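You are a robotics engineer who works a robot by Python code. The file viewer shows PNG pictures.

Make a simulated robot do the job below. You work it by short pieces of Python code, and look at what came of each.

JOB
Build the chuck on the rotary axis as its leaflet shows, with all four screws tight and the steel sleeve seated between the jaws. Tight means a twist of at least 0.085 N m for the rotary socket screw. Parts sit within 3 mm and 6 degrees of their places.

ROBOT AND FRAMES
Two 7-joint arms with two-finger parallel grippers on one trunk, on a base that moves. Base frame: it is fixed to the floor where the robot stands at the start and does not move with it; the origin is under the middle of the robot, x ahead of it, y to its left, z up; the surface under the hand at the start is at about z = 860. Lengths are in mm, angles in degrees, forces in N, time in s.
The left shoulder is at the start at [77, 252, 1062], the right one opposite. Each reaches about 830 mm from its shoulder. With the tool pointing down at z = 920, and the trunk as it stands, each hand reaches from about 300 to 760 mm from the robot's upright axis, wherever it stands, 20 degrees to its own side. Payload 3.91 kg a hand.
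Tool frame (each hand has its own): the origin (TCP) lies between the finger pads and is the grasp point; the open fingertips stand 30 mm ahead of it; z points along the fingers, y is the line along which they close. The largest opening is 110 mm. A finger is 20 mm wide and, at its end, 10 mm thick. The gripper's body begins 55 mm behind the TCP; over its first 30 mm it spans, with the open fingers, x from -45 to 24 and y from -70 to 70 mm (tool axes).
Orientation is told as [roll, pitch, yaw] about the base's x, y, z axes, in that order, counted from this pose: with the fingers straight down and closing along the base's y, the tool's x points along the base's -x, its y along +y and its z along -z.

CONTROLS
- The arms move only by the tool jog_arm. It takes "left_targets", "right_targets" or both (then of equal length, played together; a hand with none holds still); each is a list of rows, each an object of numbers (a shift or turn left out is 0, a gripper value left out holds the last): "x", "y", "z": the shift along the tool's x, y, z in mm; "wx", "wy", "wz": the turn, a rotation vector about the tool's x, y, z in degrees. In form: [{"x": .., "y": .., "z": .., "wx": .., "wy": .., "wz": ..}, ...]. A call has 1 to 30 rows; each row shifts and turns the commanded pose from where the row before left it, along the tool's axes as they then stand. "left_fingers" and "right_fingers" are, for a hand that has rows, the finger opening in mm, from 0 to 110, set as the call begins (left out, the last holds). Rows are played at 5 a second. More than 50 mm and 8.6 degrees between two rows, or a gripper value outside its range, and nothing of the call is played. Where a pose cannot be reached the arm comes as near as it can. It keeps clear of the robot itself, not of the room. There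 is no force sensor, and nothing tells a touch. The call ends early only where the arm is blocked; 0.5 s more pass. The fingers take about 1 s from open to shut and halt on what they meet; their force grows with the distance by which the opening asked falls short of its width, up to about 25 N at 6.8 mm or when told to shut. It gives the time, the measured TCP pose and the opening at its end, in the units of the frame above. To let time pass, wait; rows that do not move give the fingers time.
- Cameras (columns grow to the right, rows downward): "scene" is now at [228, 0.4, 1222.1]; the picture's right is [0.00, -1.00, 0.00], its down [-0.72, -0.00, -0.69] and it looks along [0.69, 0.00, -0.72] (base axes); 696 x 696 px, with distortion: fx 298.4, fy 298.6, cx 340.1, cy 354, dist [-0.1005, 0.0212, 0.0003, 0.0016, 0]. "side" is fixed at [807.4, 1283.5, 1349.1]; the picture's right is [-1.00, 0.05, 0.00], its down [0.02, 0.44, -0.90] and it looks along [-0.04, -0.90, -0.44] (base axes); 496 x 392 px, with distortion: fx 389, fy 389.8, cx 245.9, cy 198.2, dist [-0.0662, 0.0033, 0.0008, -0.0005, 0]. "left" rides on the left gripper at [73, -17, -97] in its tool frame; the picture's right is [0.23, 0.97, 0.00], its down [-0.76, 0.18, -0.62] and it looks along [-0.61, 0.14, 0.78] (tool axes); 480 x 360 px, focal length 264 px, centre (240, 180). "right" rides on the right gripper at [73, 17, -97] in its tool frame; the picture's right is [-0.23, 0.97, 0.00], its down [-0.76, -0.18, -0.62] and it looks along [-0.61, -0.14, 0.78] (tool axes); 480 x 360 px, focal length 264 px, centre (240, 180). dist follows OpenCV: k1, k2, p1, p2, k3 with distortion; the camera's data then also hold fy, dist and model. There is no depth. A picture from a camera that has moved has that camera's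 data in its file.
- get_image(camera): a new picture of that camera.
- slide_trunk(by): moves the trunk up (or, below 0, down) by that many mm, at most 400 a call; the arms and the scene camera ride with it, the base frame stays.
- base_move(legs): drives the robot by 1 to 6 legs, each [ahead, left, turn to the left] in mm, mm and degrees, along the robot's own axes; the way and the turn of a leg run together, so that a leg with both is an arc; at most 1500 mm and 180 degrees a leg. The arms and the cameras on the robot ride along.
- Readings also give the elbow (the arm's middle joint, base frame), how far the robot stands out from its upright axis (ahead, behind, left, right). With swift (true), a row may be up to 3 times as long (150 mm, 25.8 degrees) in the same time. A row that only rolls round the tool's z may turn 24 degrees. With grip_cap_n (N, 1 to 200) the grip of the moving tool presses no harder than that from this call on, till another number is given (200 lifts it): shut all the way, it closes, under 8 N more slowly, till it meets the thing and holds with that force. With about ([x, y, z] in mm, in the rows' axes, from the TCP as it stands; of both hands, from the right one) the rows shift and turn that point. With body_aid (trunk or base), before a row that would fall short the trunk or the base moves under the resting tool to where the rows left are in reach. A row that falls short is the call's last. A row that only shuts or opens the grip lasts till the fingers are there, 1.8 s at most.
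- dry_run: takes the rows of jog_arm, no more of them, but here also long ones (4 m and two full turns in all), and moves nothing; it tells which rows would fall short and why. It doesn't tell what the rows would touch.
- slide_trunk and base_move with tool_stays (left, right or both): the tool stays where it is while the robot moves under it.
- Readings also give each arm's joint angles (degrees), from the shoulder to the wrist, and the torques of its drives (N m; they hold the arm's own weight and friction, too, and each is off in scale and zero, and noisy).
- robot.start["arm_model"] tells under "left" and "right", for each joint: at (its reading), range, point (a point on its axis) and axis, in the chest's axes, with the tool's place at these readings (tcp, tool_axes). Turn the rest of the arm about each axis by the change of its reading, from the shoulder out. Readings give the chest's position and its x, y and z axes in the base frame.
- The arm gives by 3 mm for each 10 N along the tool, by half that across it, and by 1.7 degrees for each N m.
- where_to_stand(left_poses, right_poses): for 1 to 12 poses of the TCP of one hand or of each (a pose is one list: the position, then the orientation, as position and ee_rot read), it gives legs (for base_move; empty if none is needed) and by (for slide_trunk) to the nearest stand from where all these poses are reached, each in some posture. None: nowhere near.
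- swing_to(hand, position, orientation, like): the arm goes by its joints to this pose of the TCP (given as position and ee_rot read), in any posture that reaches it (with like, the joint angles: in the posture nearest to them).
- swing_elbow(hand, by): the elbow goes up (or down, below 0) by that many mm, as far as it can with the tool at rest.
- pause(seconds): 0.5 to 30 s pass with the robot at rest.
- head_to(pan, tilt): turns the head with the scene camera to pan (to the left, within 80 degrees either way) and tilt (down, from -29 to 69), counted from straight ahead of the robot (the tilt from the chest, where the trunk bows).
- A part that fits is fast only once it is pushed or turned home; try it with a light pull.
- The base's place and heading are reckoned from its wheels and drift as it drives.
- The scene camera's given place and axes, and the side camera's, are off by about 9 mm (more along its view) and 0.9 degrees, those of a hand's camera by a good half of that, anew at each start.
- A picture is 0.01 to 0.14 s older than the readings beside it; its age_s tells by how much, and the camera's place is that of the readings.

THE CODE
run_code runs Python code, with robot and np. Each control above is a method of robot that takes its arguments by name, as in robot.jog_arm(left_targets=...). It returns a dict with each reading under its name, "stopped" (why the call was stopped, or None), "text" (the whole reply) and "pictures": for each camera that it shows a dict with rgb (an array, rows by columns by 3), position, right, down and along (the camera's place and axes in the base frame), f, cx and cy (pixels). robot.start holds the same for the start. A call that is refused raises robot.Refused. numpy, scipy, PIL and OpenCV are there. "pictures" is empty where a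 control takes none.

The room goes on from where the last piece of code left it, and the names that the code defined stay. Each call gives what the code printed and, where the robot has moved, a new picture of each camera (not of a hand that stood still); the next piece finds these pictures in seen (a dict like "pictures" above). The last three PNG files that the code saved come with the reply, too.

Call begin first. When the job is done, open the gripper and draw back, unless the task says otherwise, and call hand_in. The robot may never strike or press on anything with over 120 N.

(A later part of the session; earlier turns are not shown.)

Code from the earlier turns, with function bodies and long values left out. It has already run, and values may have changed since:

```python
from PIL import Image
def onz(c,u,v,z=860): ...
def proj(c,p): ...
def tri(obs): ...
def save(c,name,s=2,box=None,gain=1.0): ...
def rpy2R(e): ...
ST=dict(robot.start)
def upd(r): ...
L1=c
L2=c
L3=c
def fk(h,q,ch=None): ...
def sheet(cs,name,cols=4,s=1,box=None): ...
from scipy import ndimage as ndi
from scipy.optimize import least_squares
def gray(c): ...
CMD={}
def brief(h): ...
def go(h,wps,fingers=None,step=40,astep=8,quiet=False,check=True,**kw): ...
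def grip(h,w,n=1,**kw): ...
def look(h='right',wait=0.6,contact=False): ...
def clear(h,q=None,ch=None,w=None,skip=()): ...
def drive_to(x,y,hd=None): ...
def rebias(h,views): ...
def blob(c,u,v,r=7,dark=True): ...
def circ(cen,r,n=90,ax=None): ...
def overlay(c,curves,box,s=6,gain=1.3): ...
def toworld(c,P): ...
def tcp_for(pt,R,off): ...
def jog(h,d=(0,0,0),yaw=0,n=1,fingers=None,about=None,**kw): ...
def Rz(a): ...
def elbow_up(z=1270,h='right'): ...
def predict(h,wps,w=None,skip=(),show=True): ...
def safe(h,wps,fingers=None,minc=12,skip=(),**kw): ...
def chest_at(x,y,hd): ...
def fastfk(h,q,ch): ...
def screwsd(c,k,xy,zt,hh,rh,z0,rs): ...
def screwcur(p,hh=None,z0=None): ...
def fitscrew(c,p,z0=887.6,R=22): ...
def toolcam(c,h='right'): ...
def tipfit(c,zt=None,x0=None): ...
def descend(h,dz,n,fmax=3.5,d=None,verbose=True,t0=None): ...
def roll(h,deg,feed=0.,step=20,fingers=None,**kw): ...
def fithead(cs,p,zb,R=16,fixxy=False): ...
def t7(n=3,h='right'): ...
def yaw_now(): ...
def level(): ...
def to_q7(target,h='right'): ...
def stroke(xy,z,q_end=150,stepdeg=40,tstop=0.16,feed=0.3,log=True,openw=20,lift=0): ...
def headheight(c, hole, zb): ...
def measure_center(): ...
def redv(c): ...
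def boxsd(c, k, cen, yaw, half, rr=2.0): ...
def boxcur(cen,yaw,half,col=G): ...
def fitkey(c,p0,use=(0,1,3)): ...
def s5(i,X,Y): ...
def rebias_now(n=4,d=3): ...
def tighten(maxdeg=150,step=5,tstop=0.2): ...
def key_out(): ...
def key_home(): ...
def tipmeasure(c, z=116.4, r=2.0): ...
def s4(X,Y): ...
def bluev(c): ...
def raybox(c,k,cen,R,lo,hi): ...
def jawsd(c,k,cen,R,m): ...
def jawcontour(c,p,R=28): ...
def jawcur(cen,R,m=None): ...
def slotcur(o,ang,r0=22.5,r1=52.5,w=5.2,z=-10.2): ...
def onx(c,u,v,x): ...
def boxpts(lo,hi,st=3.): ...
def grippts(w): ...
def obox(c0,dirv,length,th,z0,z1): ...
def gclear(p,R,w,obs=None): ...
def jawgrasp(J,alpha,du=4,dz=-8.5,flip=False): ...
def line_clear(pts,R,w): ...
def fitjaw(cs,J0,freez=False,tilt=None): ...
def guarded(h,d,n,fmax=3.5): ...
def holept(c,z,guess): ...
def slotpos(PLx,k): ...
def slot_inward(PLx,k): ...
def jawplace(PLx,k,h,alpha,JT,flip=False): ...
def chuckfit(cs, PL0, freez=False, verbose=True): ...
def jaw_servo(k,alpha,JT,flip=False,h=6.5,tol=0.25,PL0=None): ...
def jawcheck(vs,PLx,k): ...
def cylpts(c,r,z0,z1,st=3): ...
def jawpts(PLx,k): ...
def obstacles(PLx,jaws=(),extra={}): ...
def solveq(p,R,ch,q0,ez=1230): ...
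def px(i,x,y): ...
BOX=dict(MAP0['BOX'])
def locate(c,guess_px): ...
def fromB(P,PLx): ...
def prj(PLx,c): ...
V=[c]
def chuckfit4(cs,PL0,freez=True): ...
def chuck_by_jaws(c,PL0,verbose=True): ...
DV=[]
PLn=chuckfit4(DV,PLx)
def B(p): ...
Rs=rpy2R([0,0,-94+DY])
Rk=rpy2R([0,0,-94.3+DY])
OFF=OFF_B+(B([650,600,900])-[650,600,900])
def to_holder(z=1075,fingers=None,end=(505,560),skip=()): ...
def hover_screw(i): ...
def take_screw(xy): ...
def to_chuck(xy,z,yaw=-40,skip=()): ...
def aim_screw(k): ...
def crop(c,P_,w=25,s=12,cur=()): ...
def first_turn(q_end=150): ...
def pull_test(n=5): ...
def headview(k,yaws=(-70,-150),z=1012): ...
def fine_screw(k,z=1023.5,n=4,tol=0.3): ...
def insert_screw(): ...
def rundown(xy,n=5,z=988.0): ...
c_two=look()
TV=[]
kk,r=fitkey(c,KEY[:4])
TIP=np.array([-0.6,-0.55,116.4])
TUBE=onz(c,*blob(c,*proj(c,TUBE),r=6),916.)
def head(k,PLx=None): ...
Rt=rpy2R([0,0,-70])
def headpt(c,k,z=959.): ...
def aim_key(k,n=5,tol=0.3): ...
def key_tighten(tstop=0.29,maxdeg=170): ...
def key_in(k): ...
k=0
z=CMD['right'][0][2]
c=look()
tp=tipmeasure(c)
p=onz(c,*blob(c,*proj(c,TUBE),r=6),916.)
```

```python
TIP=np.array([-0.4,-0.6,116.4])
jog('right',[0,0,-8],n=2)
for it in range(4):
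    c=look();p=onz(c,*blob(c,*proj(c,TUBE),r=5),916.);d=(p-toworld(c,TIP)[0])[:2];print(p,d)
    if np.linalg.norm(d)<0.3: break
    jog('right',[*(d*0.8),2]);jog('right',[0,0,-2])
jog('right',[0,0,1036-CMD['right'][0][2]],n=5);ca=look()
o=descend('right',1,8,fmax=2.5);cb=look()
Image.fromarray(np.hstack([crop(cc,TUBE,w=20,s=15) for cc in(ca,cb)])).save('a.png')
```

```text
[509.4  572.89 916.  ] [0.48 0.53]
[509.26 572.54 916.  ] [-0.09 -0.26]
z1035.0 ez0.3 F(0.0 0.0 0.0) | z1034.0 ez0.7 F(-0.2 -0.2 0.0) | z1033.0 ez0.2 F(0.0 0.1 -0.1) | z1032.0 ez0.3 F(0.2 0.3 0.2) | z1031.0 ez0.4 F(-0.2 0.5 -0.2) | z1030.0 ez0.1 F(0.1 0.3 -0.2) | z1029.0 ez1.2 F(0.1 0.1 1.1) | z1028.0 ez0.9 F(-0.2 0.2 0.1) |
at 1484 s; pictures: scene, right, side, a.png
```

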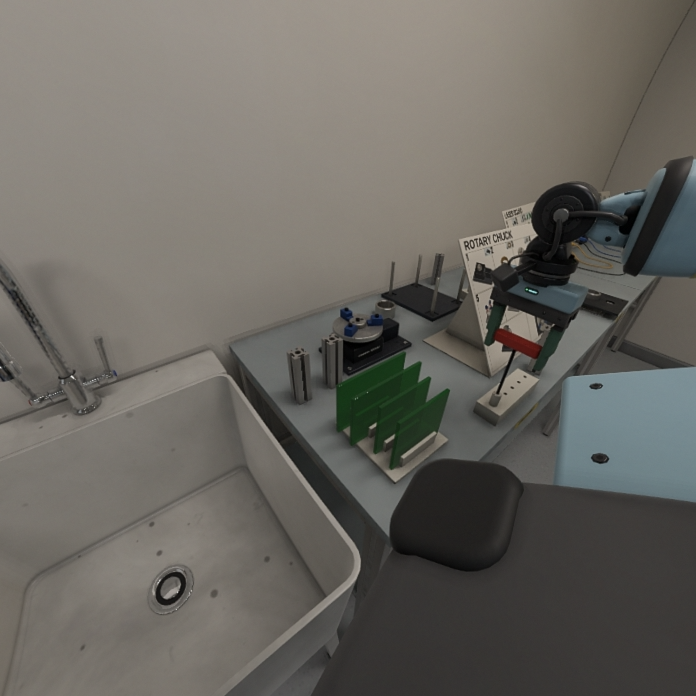

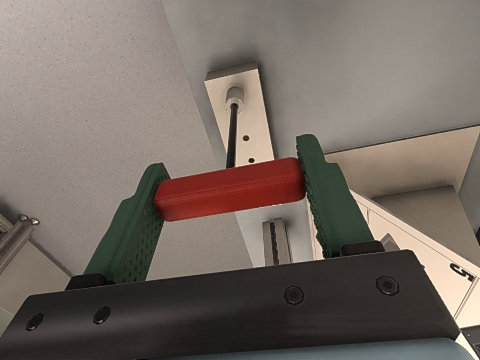

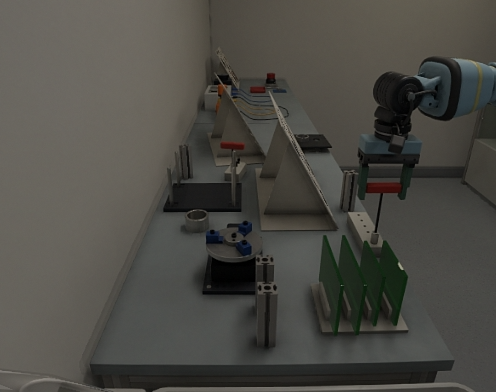

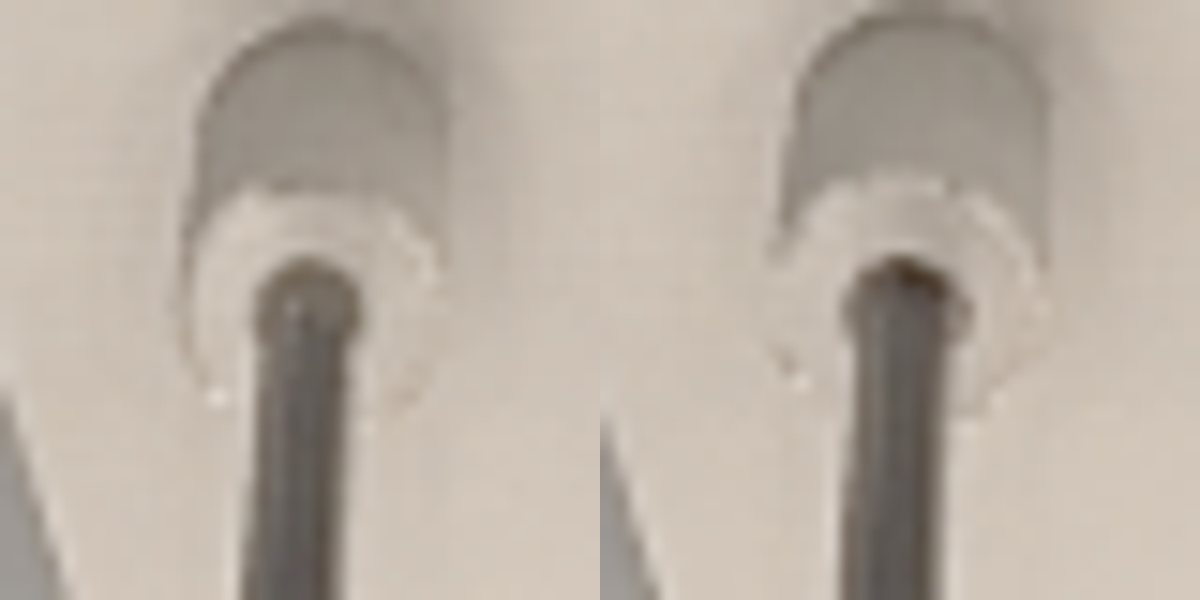

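```python
assert guarded('right',[0,0,984-CMD['right'][0][2]],11,fmax=4)
o=descend('right',1,5,fmax=2.0)
jog('right',[0,0,0.7]);print(grip('right',80),grip('right',98))
jog('right',[0,0,50],n=5)
c=look();print(fitkey(c,kk),kk)
```

```text
[-0.4 -0.  -0.5] [0.1 0.4 0.2] [ 0.7  0.1 -0.9] [-0.6  0.6  0.4] [ 1.4 -0.3  2.4] [-1.5  0.2 -1.7] [-1.1  0.3 -0.9] [ 2.4 -0.5  1.3] [-1.1  0.7 -1.8] [-0.9  0.1  2.2] 
z983.0 ez-0.6 F(0.0 0.0 0.0) | z982.0 ez-0.8 F(0.0 0.0 -0.1) | z981.0 ez-0.1 F(0.3 0.2 0.1) | z980.0 ez0.9 F(-0.2 -0.3 0.6) | z979.0 ez1.0 F(0.6 -1.3 -3.6) | contact

80.2 98.2
(array([509.66, 571.74, 973.73,  -5.5 ]), np.float64(0.08087215673832748)) [509.61 572.6  973.73  -5.79]
at 1497 s; pictures: scene, right, side
```

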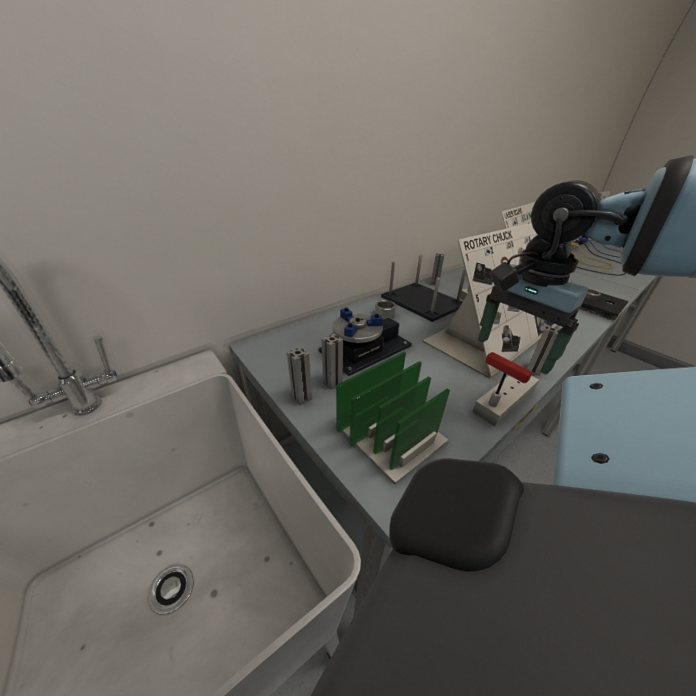

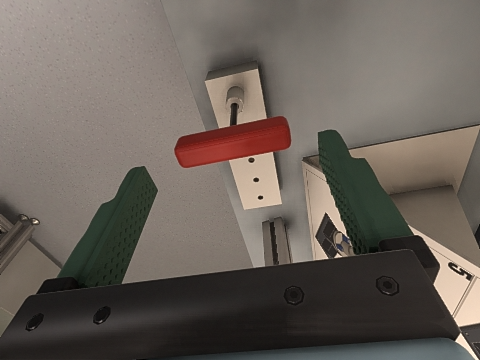

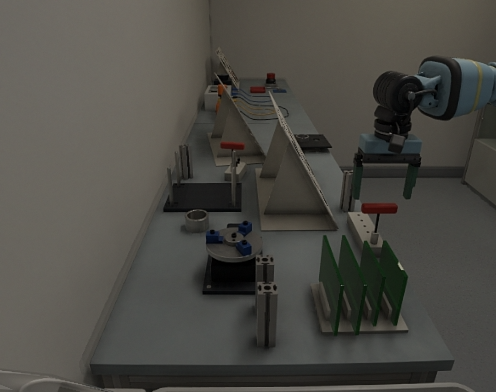

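```python
views=[TV[0],TV[1],c_two,DV[3],DV[4]]
ims=[]
for c in views:
    u,v=proj(c,[900,432,885]);b=np.array([u-50,v-50,u+50,v+50]).astype(int);print(b)
    ims.append(overlay(c,[],b,s=4,gain=1.4))
Image.fromarray(np.hstack(ims)).save('a.png')
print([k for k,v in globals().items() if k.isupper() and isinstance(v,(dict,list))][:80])
```

```text
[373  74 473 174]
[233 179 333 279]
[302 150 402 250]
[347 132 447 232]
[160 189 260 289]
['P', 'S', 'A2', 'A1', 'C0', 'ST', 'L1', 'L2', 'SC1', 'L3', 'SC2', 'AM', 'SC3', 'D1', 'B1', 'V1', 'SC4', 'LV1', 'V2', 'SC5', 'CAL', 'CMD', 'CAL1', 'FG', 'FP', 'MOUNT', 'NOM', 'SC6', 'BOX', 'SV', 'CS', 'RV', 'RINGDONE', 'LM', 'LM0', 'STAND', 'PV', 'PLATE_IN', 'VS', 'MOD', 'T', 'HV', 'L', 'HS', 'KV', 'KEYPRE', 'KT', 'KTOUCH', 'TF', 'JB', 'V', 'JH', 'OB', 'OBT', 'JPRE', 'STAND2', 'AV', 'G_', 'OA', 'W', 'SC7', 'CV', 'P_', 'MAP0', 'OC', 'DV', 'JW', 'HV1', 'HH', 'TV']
at 1497 s; pictures: a.png
```

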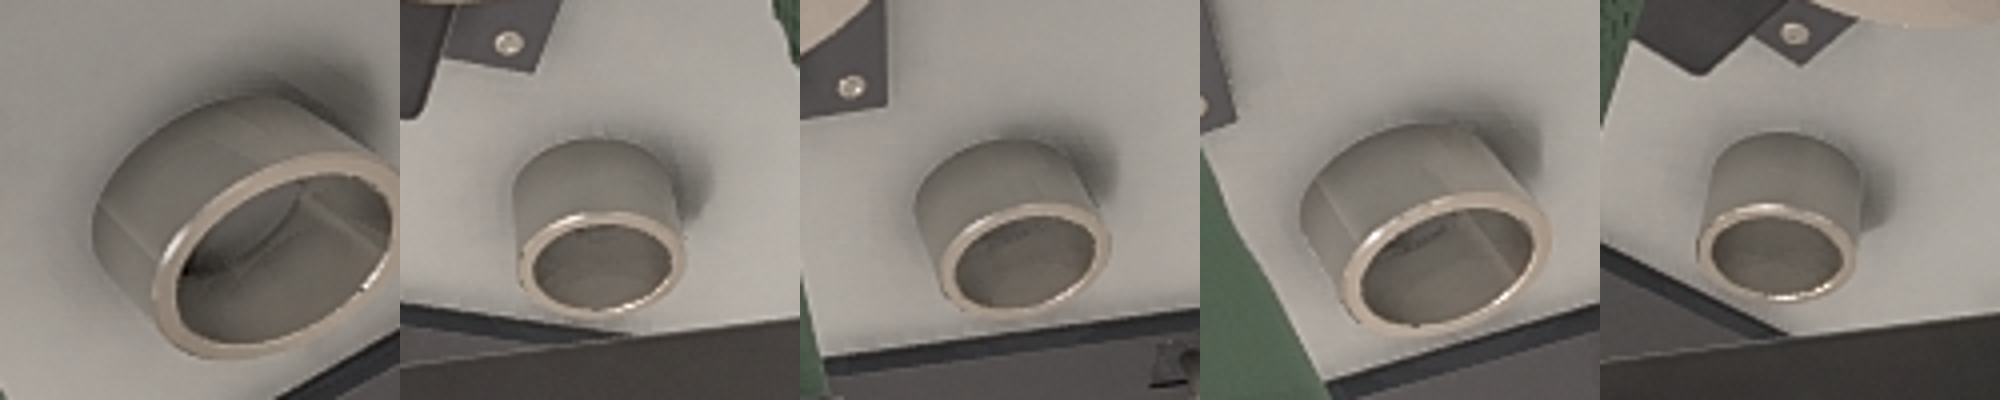

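```python
def rimpts(c,cen,r,sign,span=2.5,n=72,mask=None,minstep=6):
    g=ndi.gaussian_filter(gray(c),0.5);out=[]
    rs=np.arange(-span,span+.01,0.1)
    for a in np.arange(n)*2*np.pi/n:
        d=np.array([np.cos(a),np.sin(a),0])
        if mask is not None and not mask(d): continue
        uv=np.array([proj(c,cen+d*(r+t)) for t in rs])
        if uv[:,0].min()<1 or uv[:,0].max()>478 or uv[:,1].min()<1 or uv[:,1].max()>358: continue
        v=ndi.map_coordinates(g,uv.T[::-1],order=3);gr=sign*ndi.gaussian_filter1d(np.gradient(v),2);i=gr.argmax()
        if 1<i<len(rs)-2 and gr[i]*10*np.linalg.norm(uv[-1]-uv[0])**-1*2*span>minstep: out.append(uv[i])
    return np.array(out)
def rimfit(cs,cen,r,sign,freez=True,freer=True,it=3,span=(4,2.5,1.8),**kw):
    x=np.r_[cen,r]
    for i in range(it):
        dat=[(c,rimpts(c,x[:3],x[3],sign,span=span[i],**kw)) for c in cs];x0=x.copy()
        def f(x): return np.r_[np.concatenate([np.linalg.norm(np.array([onz(c,*uv,x[2]) for uv in k])[:,:2]-x[:2],axis=1)-x[3] for c,k in dat if len(k)]),(x[2]-cen[2])*(0.01 if freez else 100),(x[3]-r)*(0.01 if freer else 100)]
        s=least_squares(f,x,loss='cauchy',f_scale=0.3);x=s.x
    print('rim',x.round(2),'n',[len(k) for c,k in dat],'med',np.median(abs(s.fun)).round(2));return x
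def px4(i,x,y):
    c=views[i];u,v=proj(c,[900,432,885]);b=np.array([u-50,v-50]).astype(int);return (c,b[0]+(x-400*i)/4-.4,b[1]+y/4-.4)
t=tri([px4(1,603,268),px4(2,1026,260),px4(3,1447,265),px4(4,1778,254)]);print(t)
ri=rimfit(views,t[0],25,+1);ro=rimfit(views,ri[:3],30,-1,span=(2.5,2,1.5))
ims=[]
for c in views:
    u,v=proj(c,[900,432,885]);b=np.array([u-50,v-50,u+50,v+50]).astype(int)
    ims.append(overlay(c,[(circ(ri[:3],ri[3]),(255,0,0)),(circ(ri[:3],ro[3]),(0,255,0)),(circ(np.r_[ri[:2],861],ro[3]),(0,255,255))],b,s=4,gain=1.4))
Image.fromarray(np.hstack(ims)).save('a.png')
```

```text
(array([903.38, 410.18, 893.9 ]), [array([ 0.2, -1. ]), array([0.1, 0.1]), array([-0.2,  0.2]), array([-0.3,  0.7])])
rim [901.87 412.66 897.09  23.64] n [72, 70, 72, 72, 63] med 0.3
rim [901.61 413.94 896.93  28.21] n [42, 40, 49, 43, 29] med 0.37
at 1497 s; pictures: a.png
```

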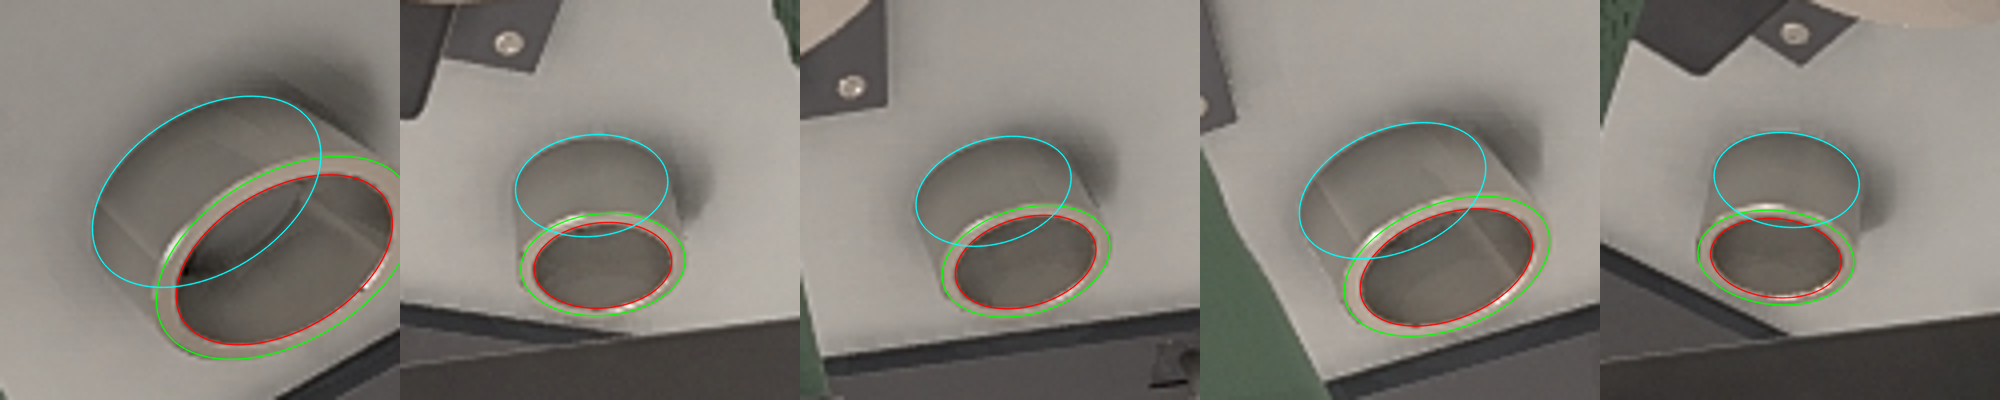

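```python
SL=np.array([902,413,897.])
q0=[-13,130,-3,47,-32,78,-54]
for st in [(186,943,27.4),(180,920,35),(170,900,42),(160,880,50),(170,930,50),(140,840,50),(150,880,60)]:
    ch=chest_at(*st);print(st)
    for nm,p in [('pick',SL+[0,0,15]),('up',SL+[-15,50,125]),('place',np.r_[PLn[:2],996])]:
        q,e=solveq(p,rpy2R([0,0,-97]),ch,q0,ez=1260);print('   ',nm,np.round(q).astype(int),round(e,1),fk('right',q,ch)[2][3].round(),{k:v for k,v in clear('right',q,ch,75).items() if v[0]<50})
c=V[0];print('rod',onz(c,1265/3,683/3,868),onz(c,1408/3,852/3,975),onz(c,1203/3,665/3,868))
```

```text
(186, 943, 27.4)
    pick [ -31  123  -25   30    0   75 -116] 0.0 [ 646.  578. 1151.] {'leaf1': (13, 'fore'), 'rods': (-9, 'body')}
    up [   1  127  -23   49  -27   78 -101] 0.0 [ 600.  571. 1248.] {}
    place [ 26 122 -14  92 -58  73 -61] 0.0 [ 539.  521. 1260.] {}
(180, 920, 35)
    pick [ -14  119  -42   40    0   70 -117] 0.0 [ 654.  580. 1180.] {'leaf1': (18, 'fore'), 'rods': (-9, 'body')}
    up [ 18 125 -39  56 -31  76 -99] 0.0 [ 599.  562. 1260.] {}
    place [ 44 122 -32  96 -59  73 -59] 0.0 [ 541.  514. 1260.] {}
(170, 900, 42)
    pick [   0  115  -57   42    0   69 -118] 0.0 [ 658.  583. 1186.] {'leaf1': (22, 'fore'), 'rods': (-9, 'body')}
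    up [ 33 124 -53  57 -34  76 -98] 0.0 [ 598.  559. 1260.] {}
    place [ 57 125 -47  98 -60  73 -60] 0.0 [ 540.  516. 1260.] {}
(160, 880, 50)
    pick [  20  111  -80   41    0   69 -119] 0.0 [ 661.  589. 1182.] {'leaf1': (25, 'fore'), 'rods': (-9, 'body')}
    up [  45  125  -69   57  -33   76 -100] 0.0 [ 601.  569. 1260.] {}
    place [ 73 129 -61  98 -64  77 -59] 0.0 [ 538.  512. 1241.] {}
(170, 930, 50)
    pick [  35   98  -93   15   -1   83 -123] 0.8 [ 665.  613. 1109.] {'leaf1': (40, 'fore'), 'rods': (-9, 'body')}
    up [  38  123  -80   46  -16   78 -114] 0.0 [ 628.  627. 1248.] {}
    place [ 81 131 -67  95 -66  80 -65] 0.0 [ 526.  545. 1228.] {}
(140, 840, 50)
    pick [  12  113  -70   45    0   67 -115] 0.0 [ 652.  569. 1192.] {'leaf1': (14, 'fore'), 'rods': (-9, 'body')}
    up [ 41 124 -61  58 -35  76 -94] 0.0 [ 592.  540. 1260.] {}
    place [ 61 127 -52  97 -59  73 -56] 0.0 [ 546.  500. 1259.] {}
(150, 880, 60)
    pick [  91  104 -127   14  -25   84 -119] 1.0 [ 660.  607. 1107.] {'leaf1': (36, 'fore'), 'rods': (-9, 'body')}
    up [  46  124  -99   46   -9   77 -116] 0.0 [ 633.  634. 1250.] {}
    place [ 92 137 -74  94 -70  84 -63] 0.0 [ 527.  532. 1207.] {}
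rod [803.41 312.48 868.  ] [802.86 308.33 975.  ] [787.3 345.8 868. ]
at 1497 s; pictures: none, as the robot has not moved
```

```python
BOX['rods']=((750,100,860),(1000,340,978))
def sleevegrasp(S,yaw=-97,pitch=-15,depth=12.5):
    R=rpy2R([0,pitch,yaw]);return np.array(S)-[0,0,depth]-R[:,2]*30+ (Rz(yaw)@[1,0,0])*(3*np.sign(-pitch)),R
for st in [(186,943,27.4),(180,920,35),(170,900,42),(165,910,45)]:
    ch=chest_at(*st);print(st)
    for nm,S in [('pick',SL),('up',SL+[-15,50,110]),('place',np.r_[PLn[:2],981])]:
        p,R=sleevegrasp(S)
        q,e=solveq(p,R,ch,q0,ez=1260);print('   ',nm,np.round(q).astype(int),round(e,1),fk('right',q,ch)[2][3].round(),{k:v for k,v in clear('right',q,ch,75).items() if v[0]<70})
OB=obstacles(PLn,(0,1,2),{'heads':np.vstack([cylpts(head(j),4.5,956,962,1.5) for j in range(3)])})
for S in(SL,np.r_[PLn[:2],981]):
    p,R=sleevegrasp(S);print(p,{k:(float(v[0]),v[1]) for k,v in gclear(p,R,70,OB).items() if v[0]<60})
```

```text
(186, 943, 27.4)
    pick [ -21  127  -24   46  -24   63 -101] 0.0 [ 644.  594. 1192.] {'leaf1': (44, 'fore'), 'wall': (68, 'body'), 'rods': (54, 'body')}
    up [  4 127 -15  59 -52  77 -86] 0.0 [ 593.  570. 1256.] {}
    place [ 17 125  -5  94 -68  79 -51] 0.0 [ 560.  546. 1270.] {}
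(180, 920, 35)
    pick [ -11  126  -42   53  -16   58 -104] 0.0 [ 659.  607. 1212.] {'leaf1': (55, 'fore'), 'wall': (68, 'body'), 'rods': (54, 'body')}
    up [ 22 124 -30  64 -57  77 -83] 0.0 [ 592.  557. 1261.] {}
    place [ 31 127 -24  99 -66  76 -51] 0.0 [ 564.  549. 1284.] {}
(170, 900, 42)
    pick [   0  121  -55   55  -18   57 -104] 0.0 [ 662.  608. 1217.] {'leaf1': (57, 'fore'), 'wall': (68, 'body'), 'rods': (54, 'body')}
    up [ 36 123 -45  66 -59  78 -83] 0.0 [ 592.  554. 1260.] {}
    place [ 49 123 -37 100 -72  82 -49] 0.0 [ 564.  531. 1261.] {}
(165, 910, 45)
    pick [   4  117  -61   50  -16   59 -107] 0.0 [ 663.  620. 1204.] {'leaf1': (61, 'fore'), 'wall': (68, 'body'), 'rods': (54, 'body')}
    up [ 39 124 -53  63 -55  76 -87] 0.0 [ 596.  578. 1260.] {}
    place [ 56 125 -46  99 -72  81 -52] 0.0 [ 557.  547. 1260.] {}
[902.58 417.73 913.48] {'plate': (57.9, 'cam'), 'motor': (32.6, 'finger')}
[825.15 615.56 997.48] {'plate': (23.4, 'tip'), 'motor': (45.9, 'tip'), 'jaw0': (22.6, 'tip'), 'jaw1': (11.1, 'tip'), 'jaw2': (22.1, 'tip'), 'heads': (4.5, 'tip')}
at 1497 s; pictures: none, as the robot has not moved
```

```python
safe('right',[(B([505,587,1075]),Rs),(B([610,620,1100]),Rs)],step=30,quiet=True);elbow_up(1280)
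safe('right',[([700,680,1180],[5,0,-105])],step=30)
drive_to(160,1030,38)
drive_to(174,912)
brief('right');print({k:v for k,v in clear('right').items() if v[0]<120})
upd(robot.head_to(pan=-58,tilt=35))
c=look();print(prj(PLn,c));save(c,'a.png',s=3,gain=1.3)
```

```text
right cmd [ 700.  680. 1180.] [   5.    0. -105.] err [ 1.8 -0.3 -0.3] [ 0.  -0.2 -0. ] grip 98.2 q [ 37 134   1  95 -48  89 -58] elb [ 387  615 1329] 
base [161.8, 1031.7, 39.3] None chest [204.2, 1065.6, 1104.0]
base [174.8, 909.1, 38.9] None chest [216.4, 945.1, 1103.6]
right cmd [ 793.7  777.5 1180.4] [  5.    0.1 -78. ] err [0. 0. 0.] [0. 0. 0.] grip 98.2 q [ 37 134   1  95 -48  90 -58] elb [ 543  580 1328] 
{'panes': (116, 'upper')}
{'FL': array([218., 122.]), 'FR': array([215., 201.]), 'BL': array([275., 125.]), 'BR': array([260., 202.])}
at 1512 s; pictures: scene, right, left, side, a.png
```

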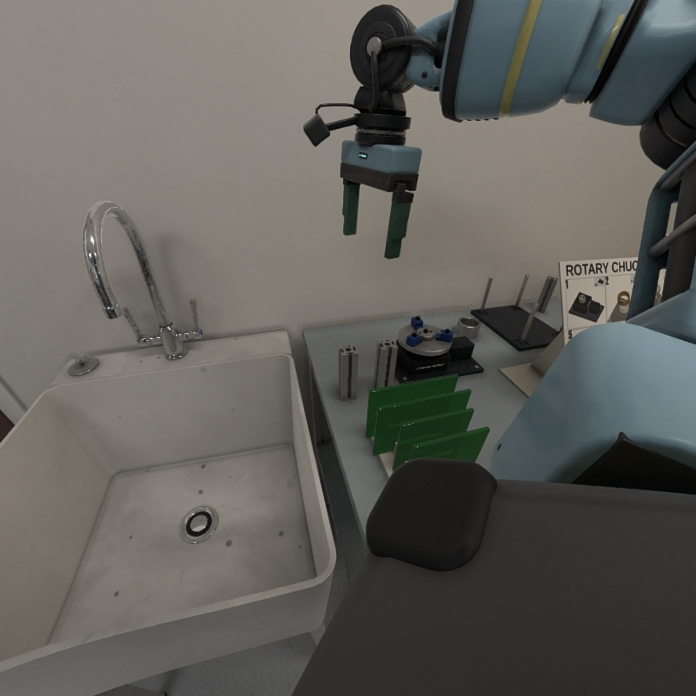

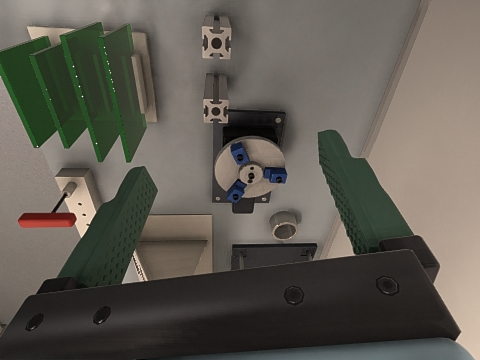

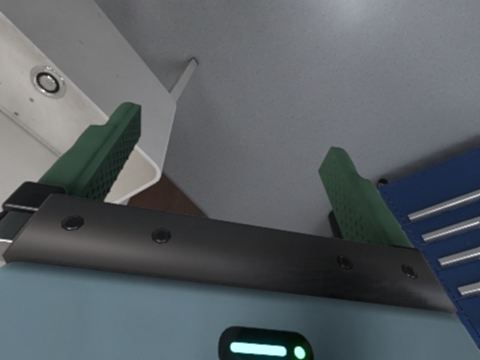

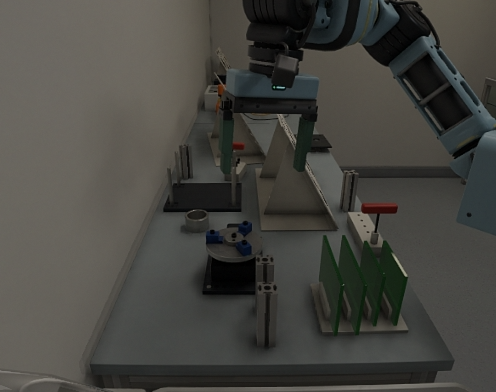

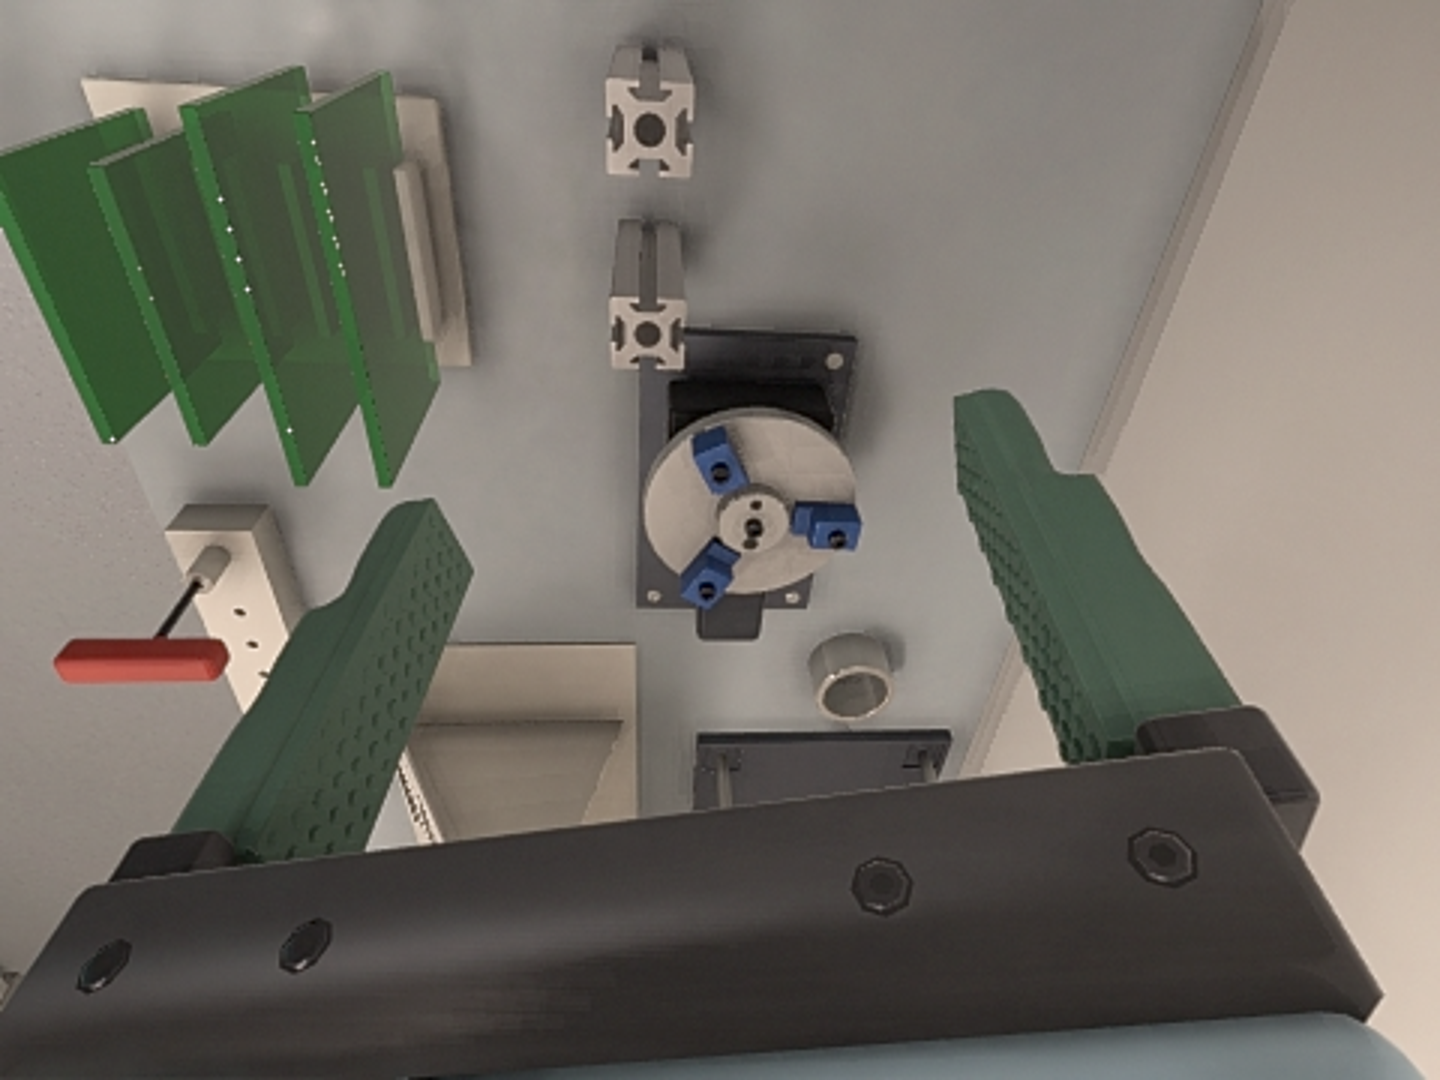

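```python
PLs=locate(c,{'BL':(834/3,360/3),'FR':(654/3,596/3),'BR':(792/3,597/3)})
PLo=PLn.copy();OFF=OFF+np.r_[PLs[:2]-PLo[:2],0];print(OFF)
SV2=[]
for P_,e in (([810,640,1050],[0,0,-60]),([830,620,1040],[0,0,-120]),([850,600,1040],[0,0,-170])):
    safe('right',[(P_,e)],step=25,minc=20,quiet=True);SV2.append(look())
rebias('right',SV2)
PLn=chuckfit4(SV2,PLs)
SL=Rz(PLn[3]-PLo[3])@(np.array([902,413,897.])-PLo[:3])+np.r_[PLn[:2],PLo[2]];print(SL)
for n in('L1','L2','L3','LV1'):
    v=globals()[n];v=v if isinstance(v,list) else [v]
    print(n,[(np.round(c['position']).tolist(),c['rgb'].shape) for c in v if isinstance(c,dict) and 'rgb' in c])
sheet([v for v in(L1,L2,L3) if isinstance(v,dict) and 'rgb' in v],'a.png',cols=2,s=2)
```

```text
[829.88 617.91 -96.34] [-0.3  1.1  0.3 -0.7 -0.  -1.1]
[27.47 -5.07  0.  ]
bias [ 1.07  0.76 -0.58] [-0.16 -0.02  0.2 ] [-0.13 -0.13 -0.2 ]
chuck [830.84 620.06 948.24 -96.4 ] [('h2', [-0.1, 0.0]), ('FL', [-0.6, 0.1]), ('FR', [0.0, 0.3]), ('h0', [-0.0, -0.1]), ('h2', [0.2, -0.4]), ('BL', [-0.4, 0.1]), ('BR', [0.2, 0.1])]
[911.6  423.57 897.  ]
L1 [([397.0, 167.0, 1036.0], (360, 480, 3))]
L2 [([446.0, 345.0, 1156.0], (360, 480, 3))]
L3 [([467.0, 178.0, 1177.0], (360, 480, 3))]
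LV1 [([462.0, 681.0, 1429.0], (360, 480, 3))]
at 1519 s; pictures: scene, right, side, a.png
```

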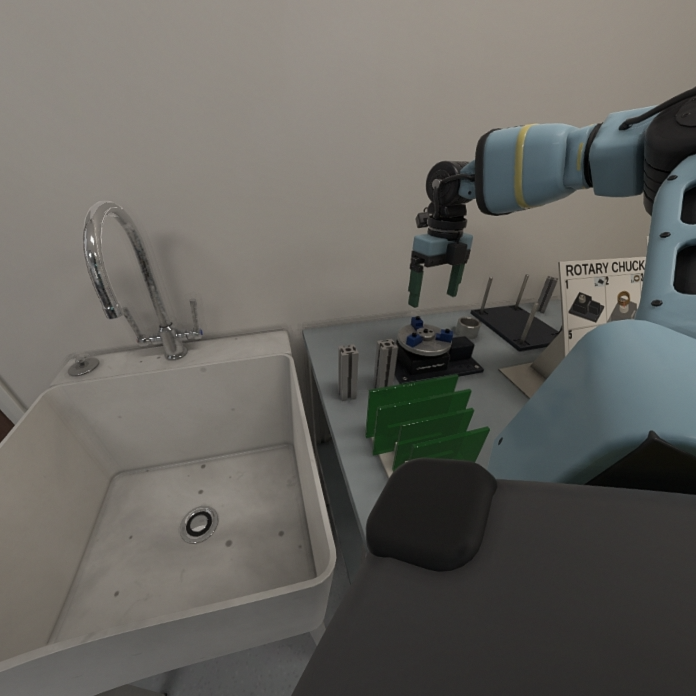

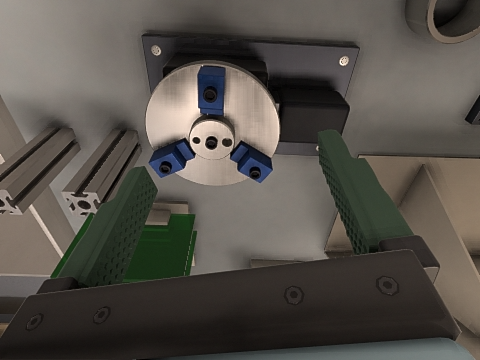

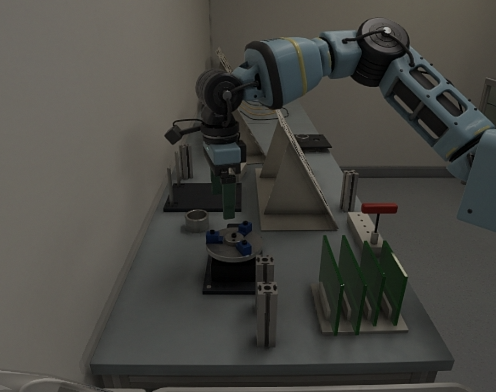

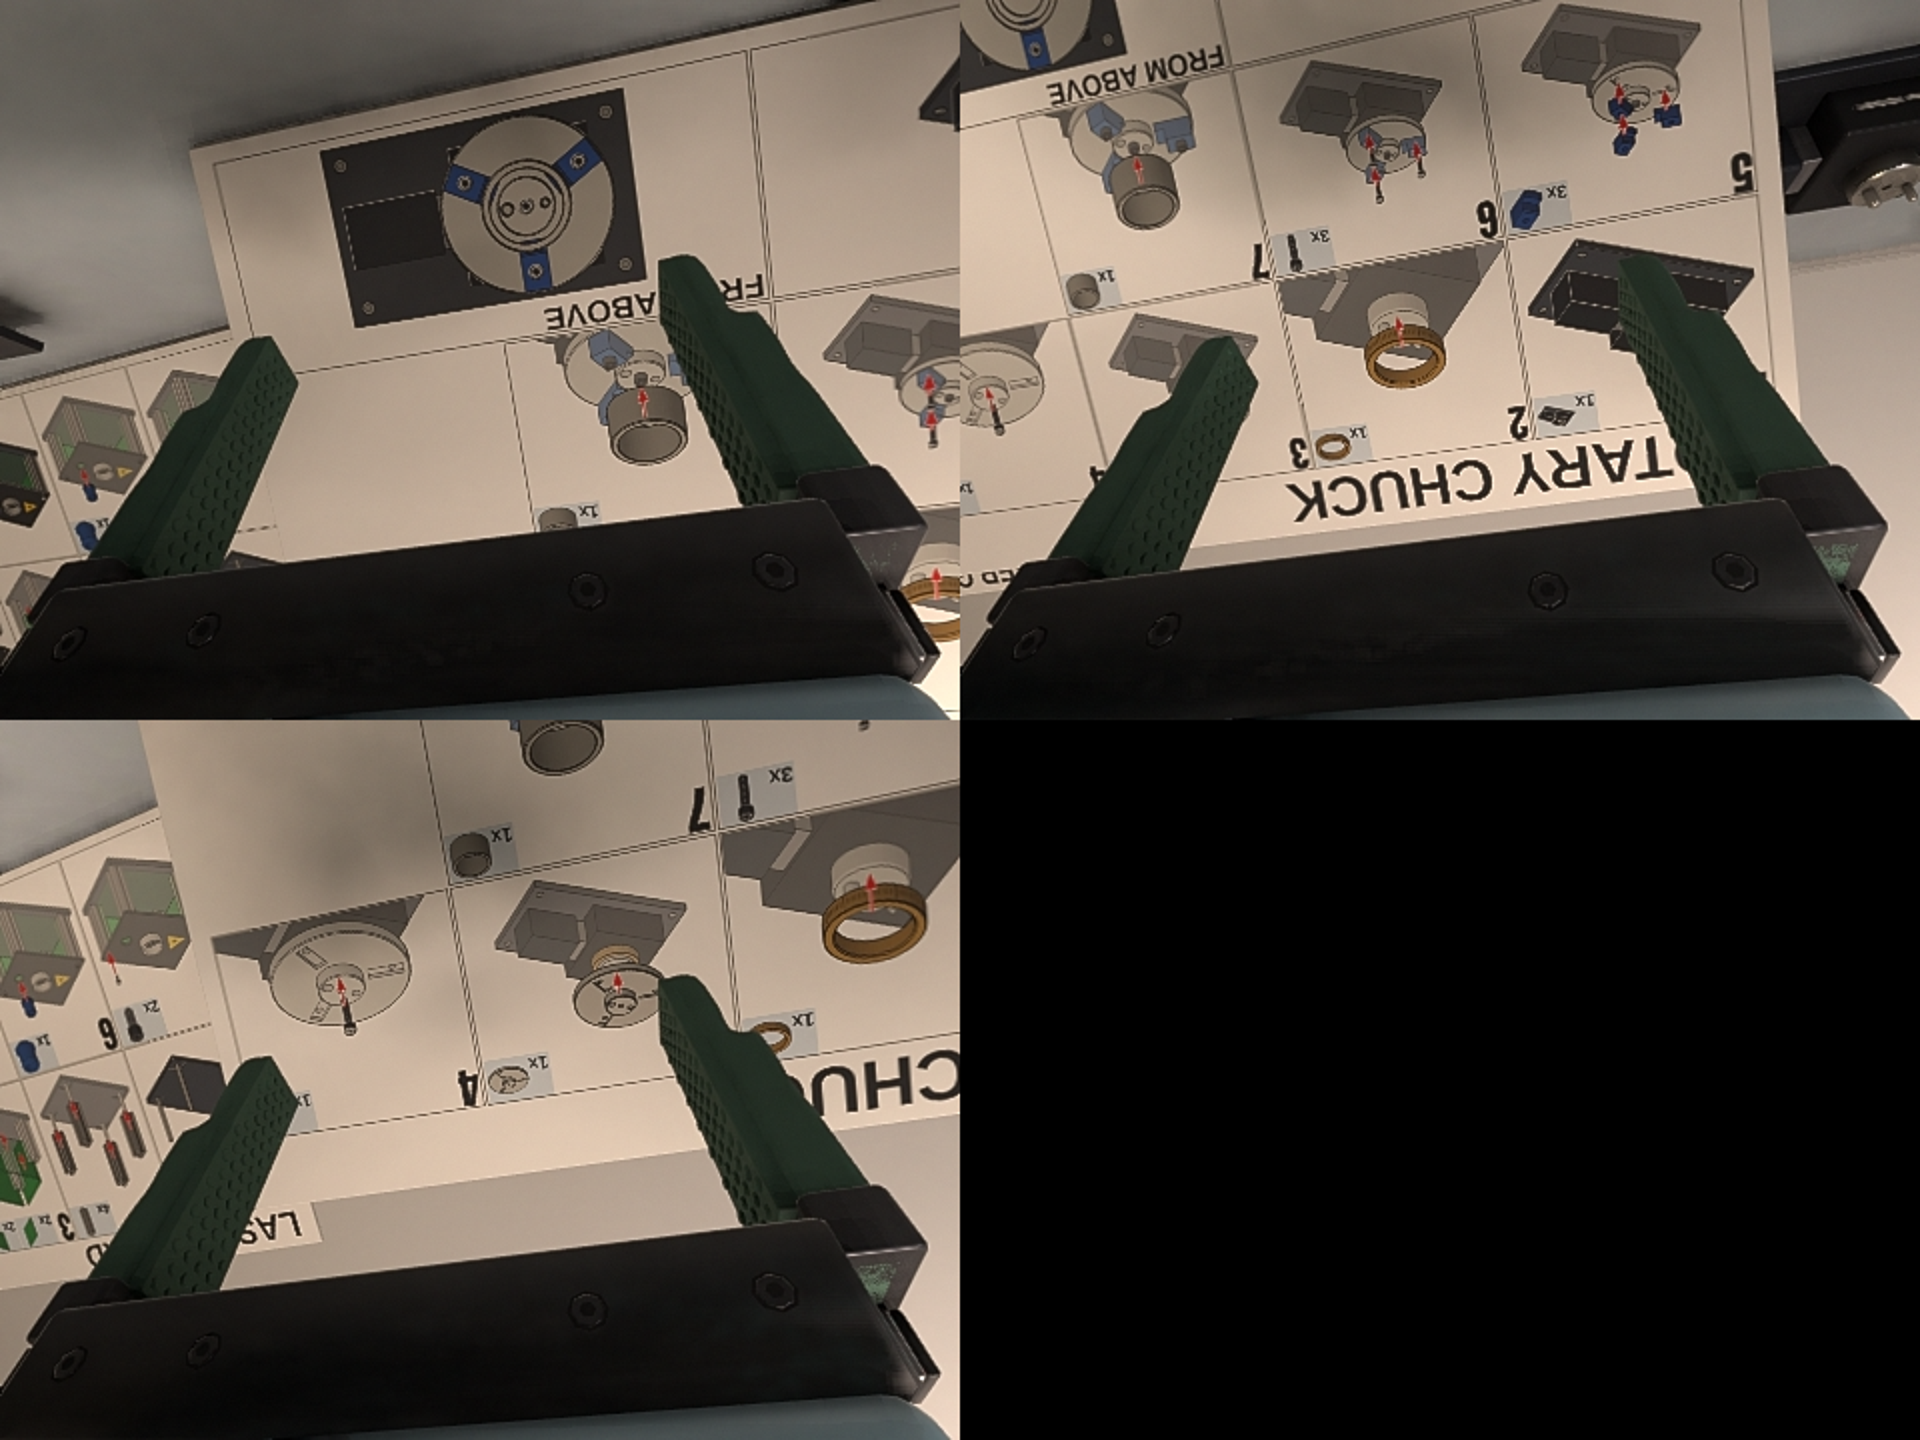

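```python
PLn[2]=948.0
pg,Rg=sleevegrasp(SL,yaw=-96)
safe('right',[([880,540,1040],[0,-5,-135]),([895,470,1010],[0,-5,-135])],fingers=80,step=20,minc=25,quiet=True);W1=look()
safe('right',[(pg+[0,15,75],Rg)],step=15,minc=25);W2=look()
safe('right',[(pg+[0,0,32],Rg)],step=10,minc=25)
vs=rebias_now(d=2);W3=look()
ri=rimfit([W1,W2,W3],SL,23.7,+1);ro=rimfit([W1,W2,W3],ri[:3],29,-1,span=(2.5,2,1.5),freez=False)
r3=rimfit([W3],ri[:3],ri[3],+1,freez=False,freer=False,span=(2,2,1.5))
ims=[]
for c in(W1,W3):
    u,v=proj(c,ri[:3]-[0,0,10]);b=np.array([u-80,v-80,u+80,v+80]).astype(int)
    ims.append(overlay(c,[(circ(ri[:3],ri[3]),(255,0,0)),(circ(ri[:3],ro[3]),(0,255,0)),(circ(np.r_[ri[:2],861],ro[3]),(0,255,255))],b,s=5,gain=1.4))
Image.fromarray(np.hstack(ims)).save('a.png')
```

```text
near now {'leaf1': (29, 'fore')}
TOO NEAR {'leaf1': (24, 'fore')}
Traceback (most recent call last):
  File "code205", line 4, in <module>
    safe('right',[(pg+[0,15,75],Rg)],step=15,minc=25);W2=look()
    ~~~~^^^^^^^^^^^^^^^^^^^^^^^^^^^^^^^^^^^^^^^^^^^^^
  File "code65", line 5, in safe
    if bad: print('TOO NEAR',bad);raise RuntimeError('near')
                                  ^^^^^^^^^^^^^^^^^^^^^^^^^^
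RuntimeError: near
at 1522 s; pictures: scene, right, side
```

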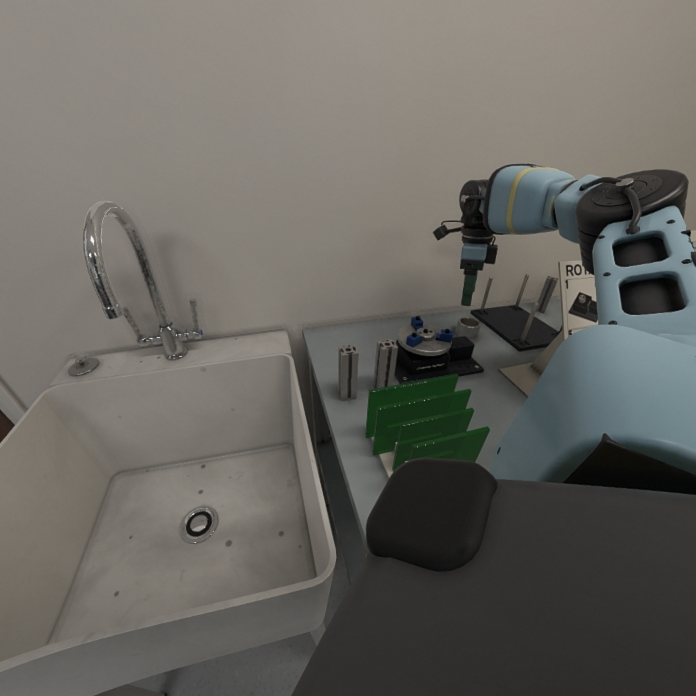

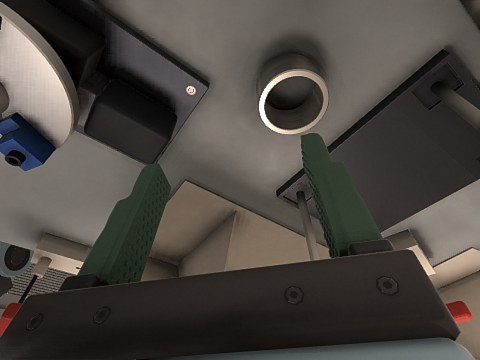

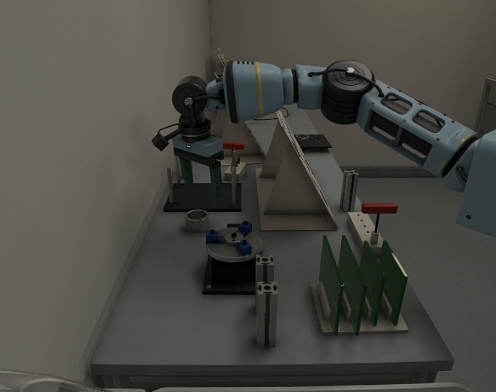

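```python
brief('right');elbow_up(1262);brief('right');print({k:v for k,v in clear('right').items() if v[0]<70})
predict('right',[(pg+[0,15,75],Rg)]);predict('right',[(pg+[0,15,75],Rg),(pg,Rg)])
```

```text
right cmd [ 895.  470. 1010.] [   0.   -5. -135.] err [-0.2 -0.4 -1. ] [ 0.3 -0.  -0.4] grip 80.1 q [ 34 113 -29  54 -61  88 -49] elb [ 602  531 1213] 
right cmd [ 895.  470. 1010.] [   0.   -5. -135.] err [ 0.  -0.3 -1. ] [ 0.2  0.1 -0.2] grip 80.1 q [ 16 125 -44  54 -28  77 -61] elb [ 620  581 1254] 
{'leaf1': (68, 'fore'), 'wall': (52, 'cam')}
pred q [ 12 122 -39  54 -42  71 -94] elb [ 630.  582. 1240.] ikerr 0.0 {'wall': (53, 'cam')}
pred q [  6 116 -36  53 -44  64 -93] elb [ 642.  570. 1201.] ikerr 0.0 {'leaf1': (28, 'fore'), 'wall': (53, 'cam'), 'rods': (58, 'body')}
at 1523 s; pictures: scene, side
```

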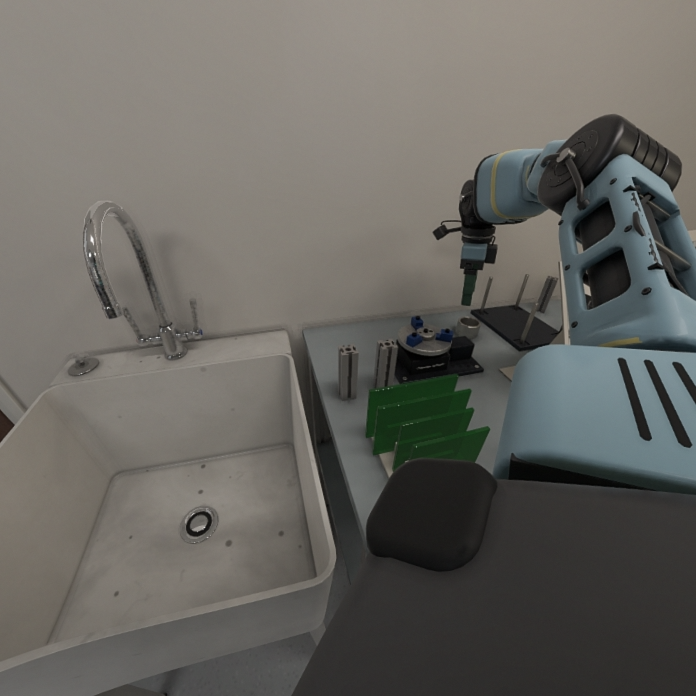

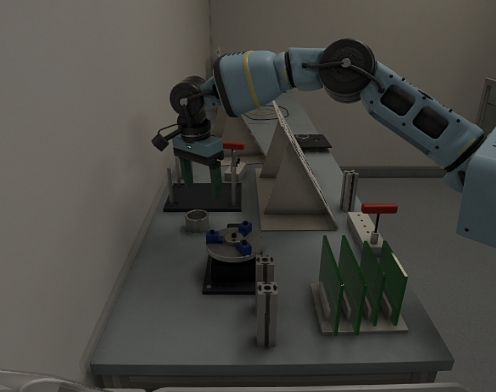

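```python
safe('right',[(pg+[0,15,75],Rg)],step=15,minc=25);elbow_up(ST['right_elbow'][2]+16);W2=look();brief('right')
safe('right',[(pg+[0,0,32],Rg)],step=10,minc=25);print({k:v for k,v in clear('right').items() if v[0]<70})
vs=rebias_now(d=2);W3=look()
ri=rimfit([W1,W2,W3],SL,23.7,+1);ro=rimfit([W1,W2,W3],ri[:3],29,-1,span=(2.5,2,1.5),freez=False)
r3=rimfit([W3],ri[:3],ri[3],+1,freez=False,freer=False,span=(2,2,1.5))
ims=[]
for c in(W1,W3):
    u,v=proj(c,ri[:3]-[0,0,10]);b=np.array([u-80,v-80,u+80,v+80]).astype(int)
    ims.append(overlay(c,[(circ(ri[:3],ri[3]),(255,0,0)),(circ(ri[:3],ro[3]),(0,255,0)),(circ(np.r_[ri[:2],861],ro[3]),(0,255,255))],b,s=5,gain=1.4))
Image.fromarray(np.hstack(ims)).save('a.png')
```

```text
right cmd [912.1 443.3 988.5] [  0. -15. -96.] err [-0.3 -1.7 -0.5] [0.2 0.2 0. ] grip 80.1 q [ 11 122 -39  53 -41  71 -94] elb [ 630  582 1238] 
right cmd [912.1 443.3 988.5] [  0. -15. -96.] err [-0.2 -1.6 -0.6] [ 0.3  0.1 -0.2] grip 80.1 q [  9 124 -41  54 -37  69 -96] elb [ 634  589 1244] 
right cmd [912.1 428.3 945.5] [  0. -15. -96.] err [-0.4 -1.8 -1.2] [ 0.3  0.1 -0.2] grip 80.1 q [  6 119 -40  52 -38  66 -96] elb [ 640  580 1220] 
{'leaf1': (41, 'fore'), 'wall': (65, 'body'), 'rods': (66, 'body')}
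bias [-0.78 -0.74 -0.32] [ 0.31  0.06 -0.23] [0.15 0.3  0.19]
rim [912.4  422.36 896.26  23.96] n [72, 72, 72] med 0.21
rim [912.73 422.54 896.26  28.49] n [72, 48, 38] med 0.3
rim [912.2  422.11 896.26  23.96] n [72] med 0.19
at 1530 s; pictures: scene, right, side, a.png
```

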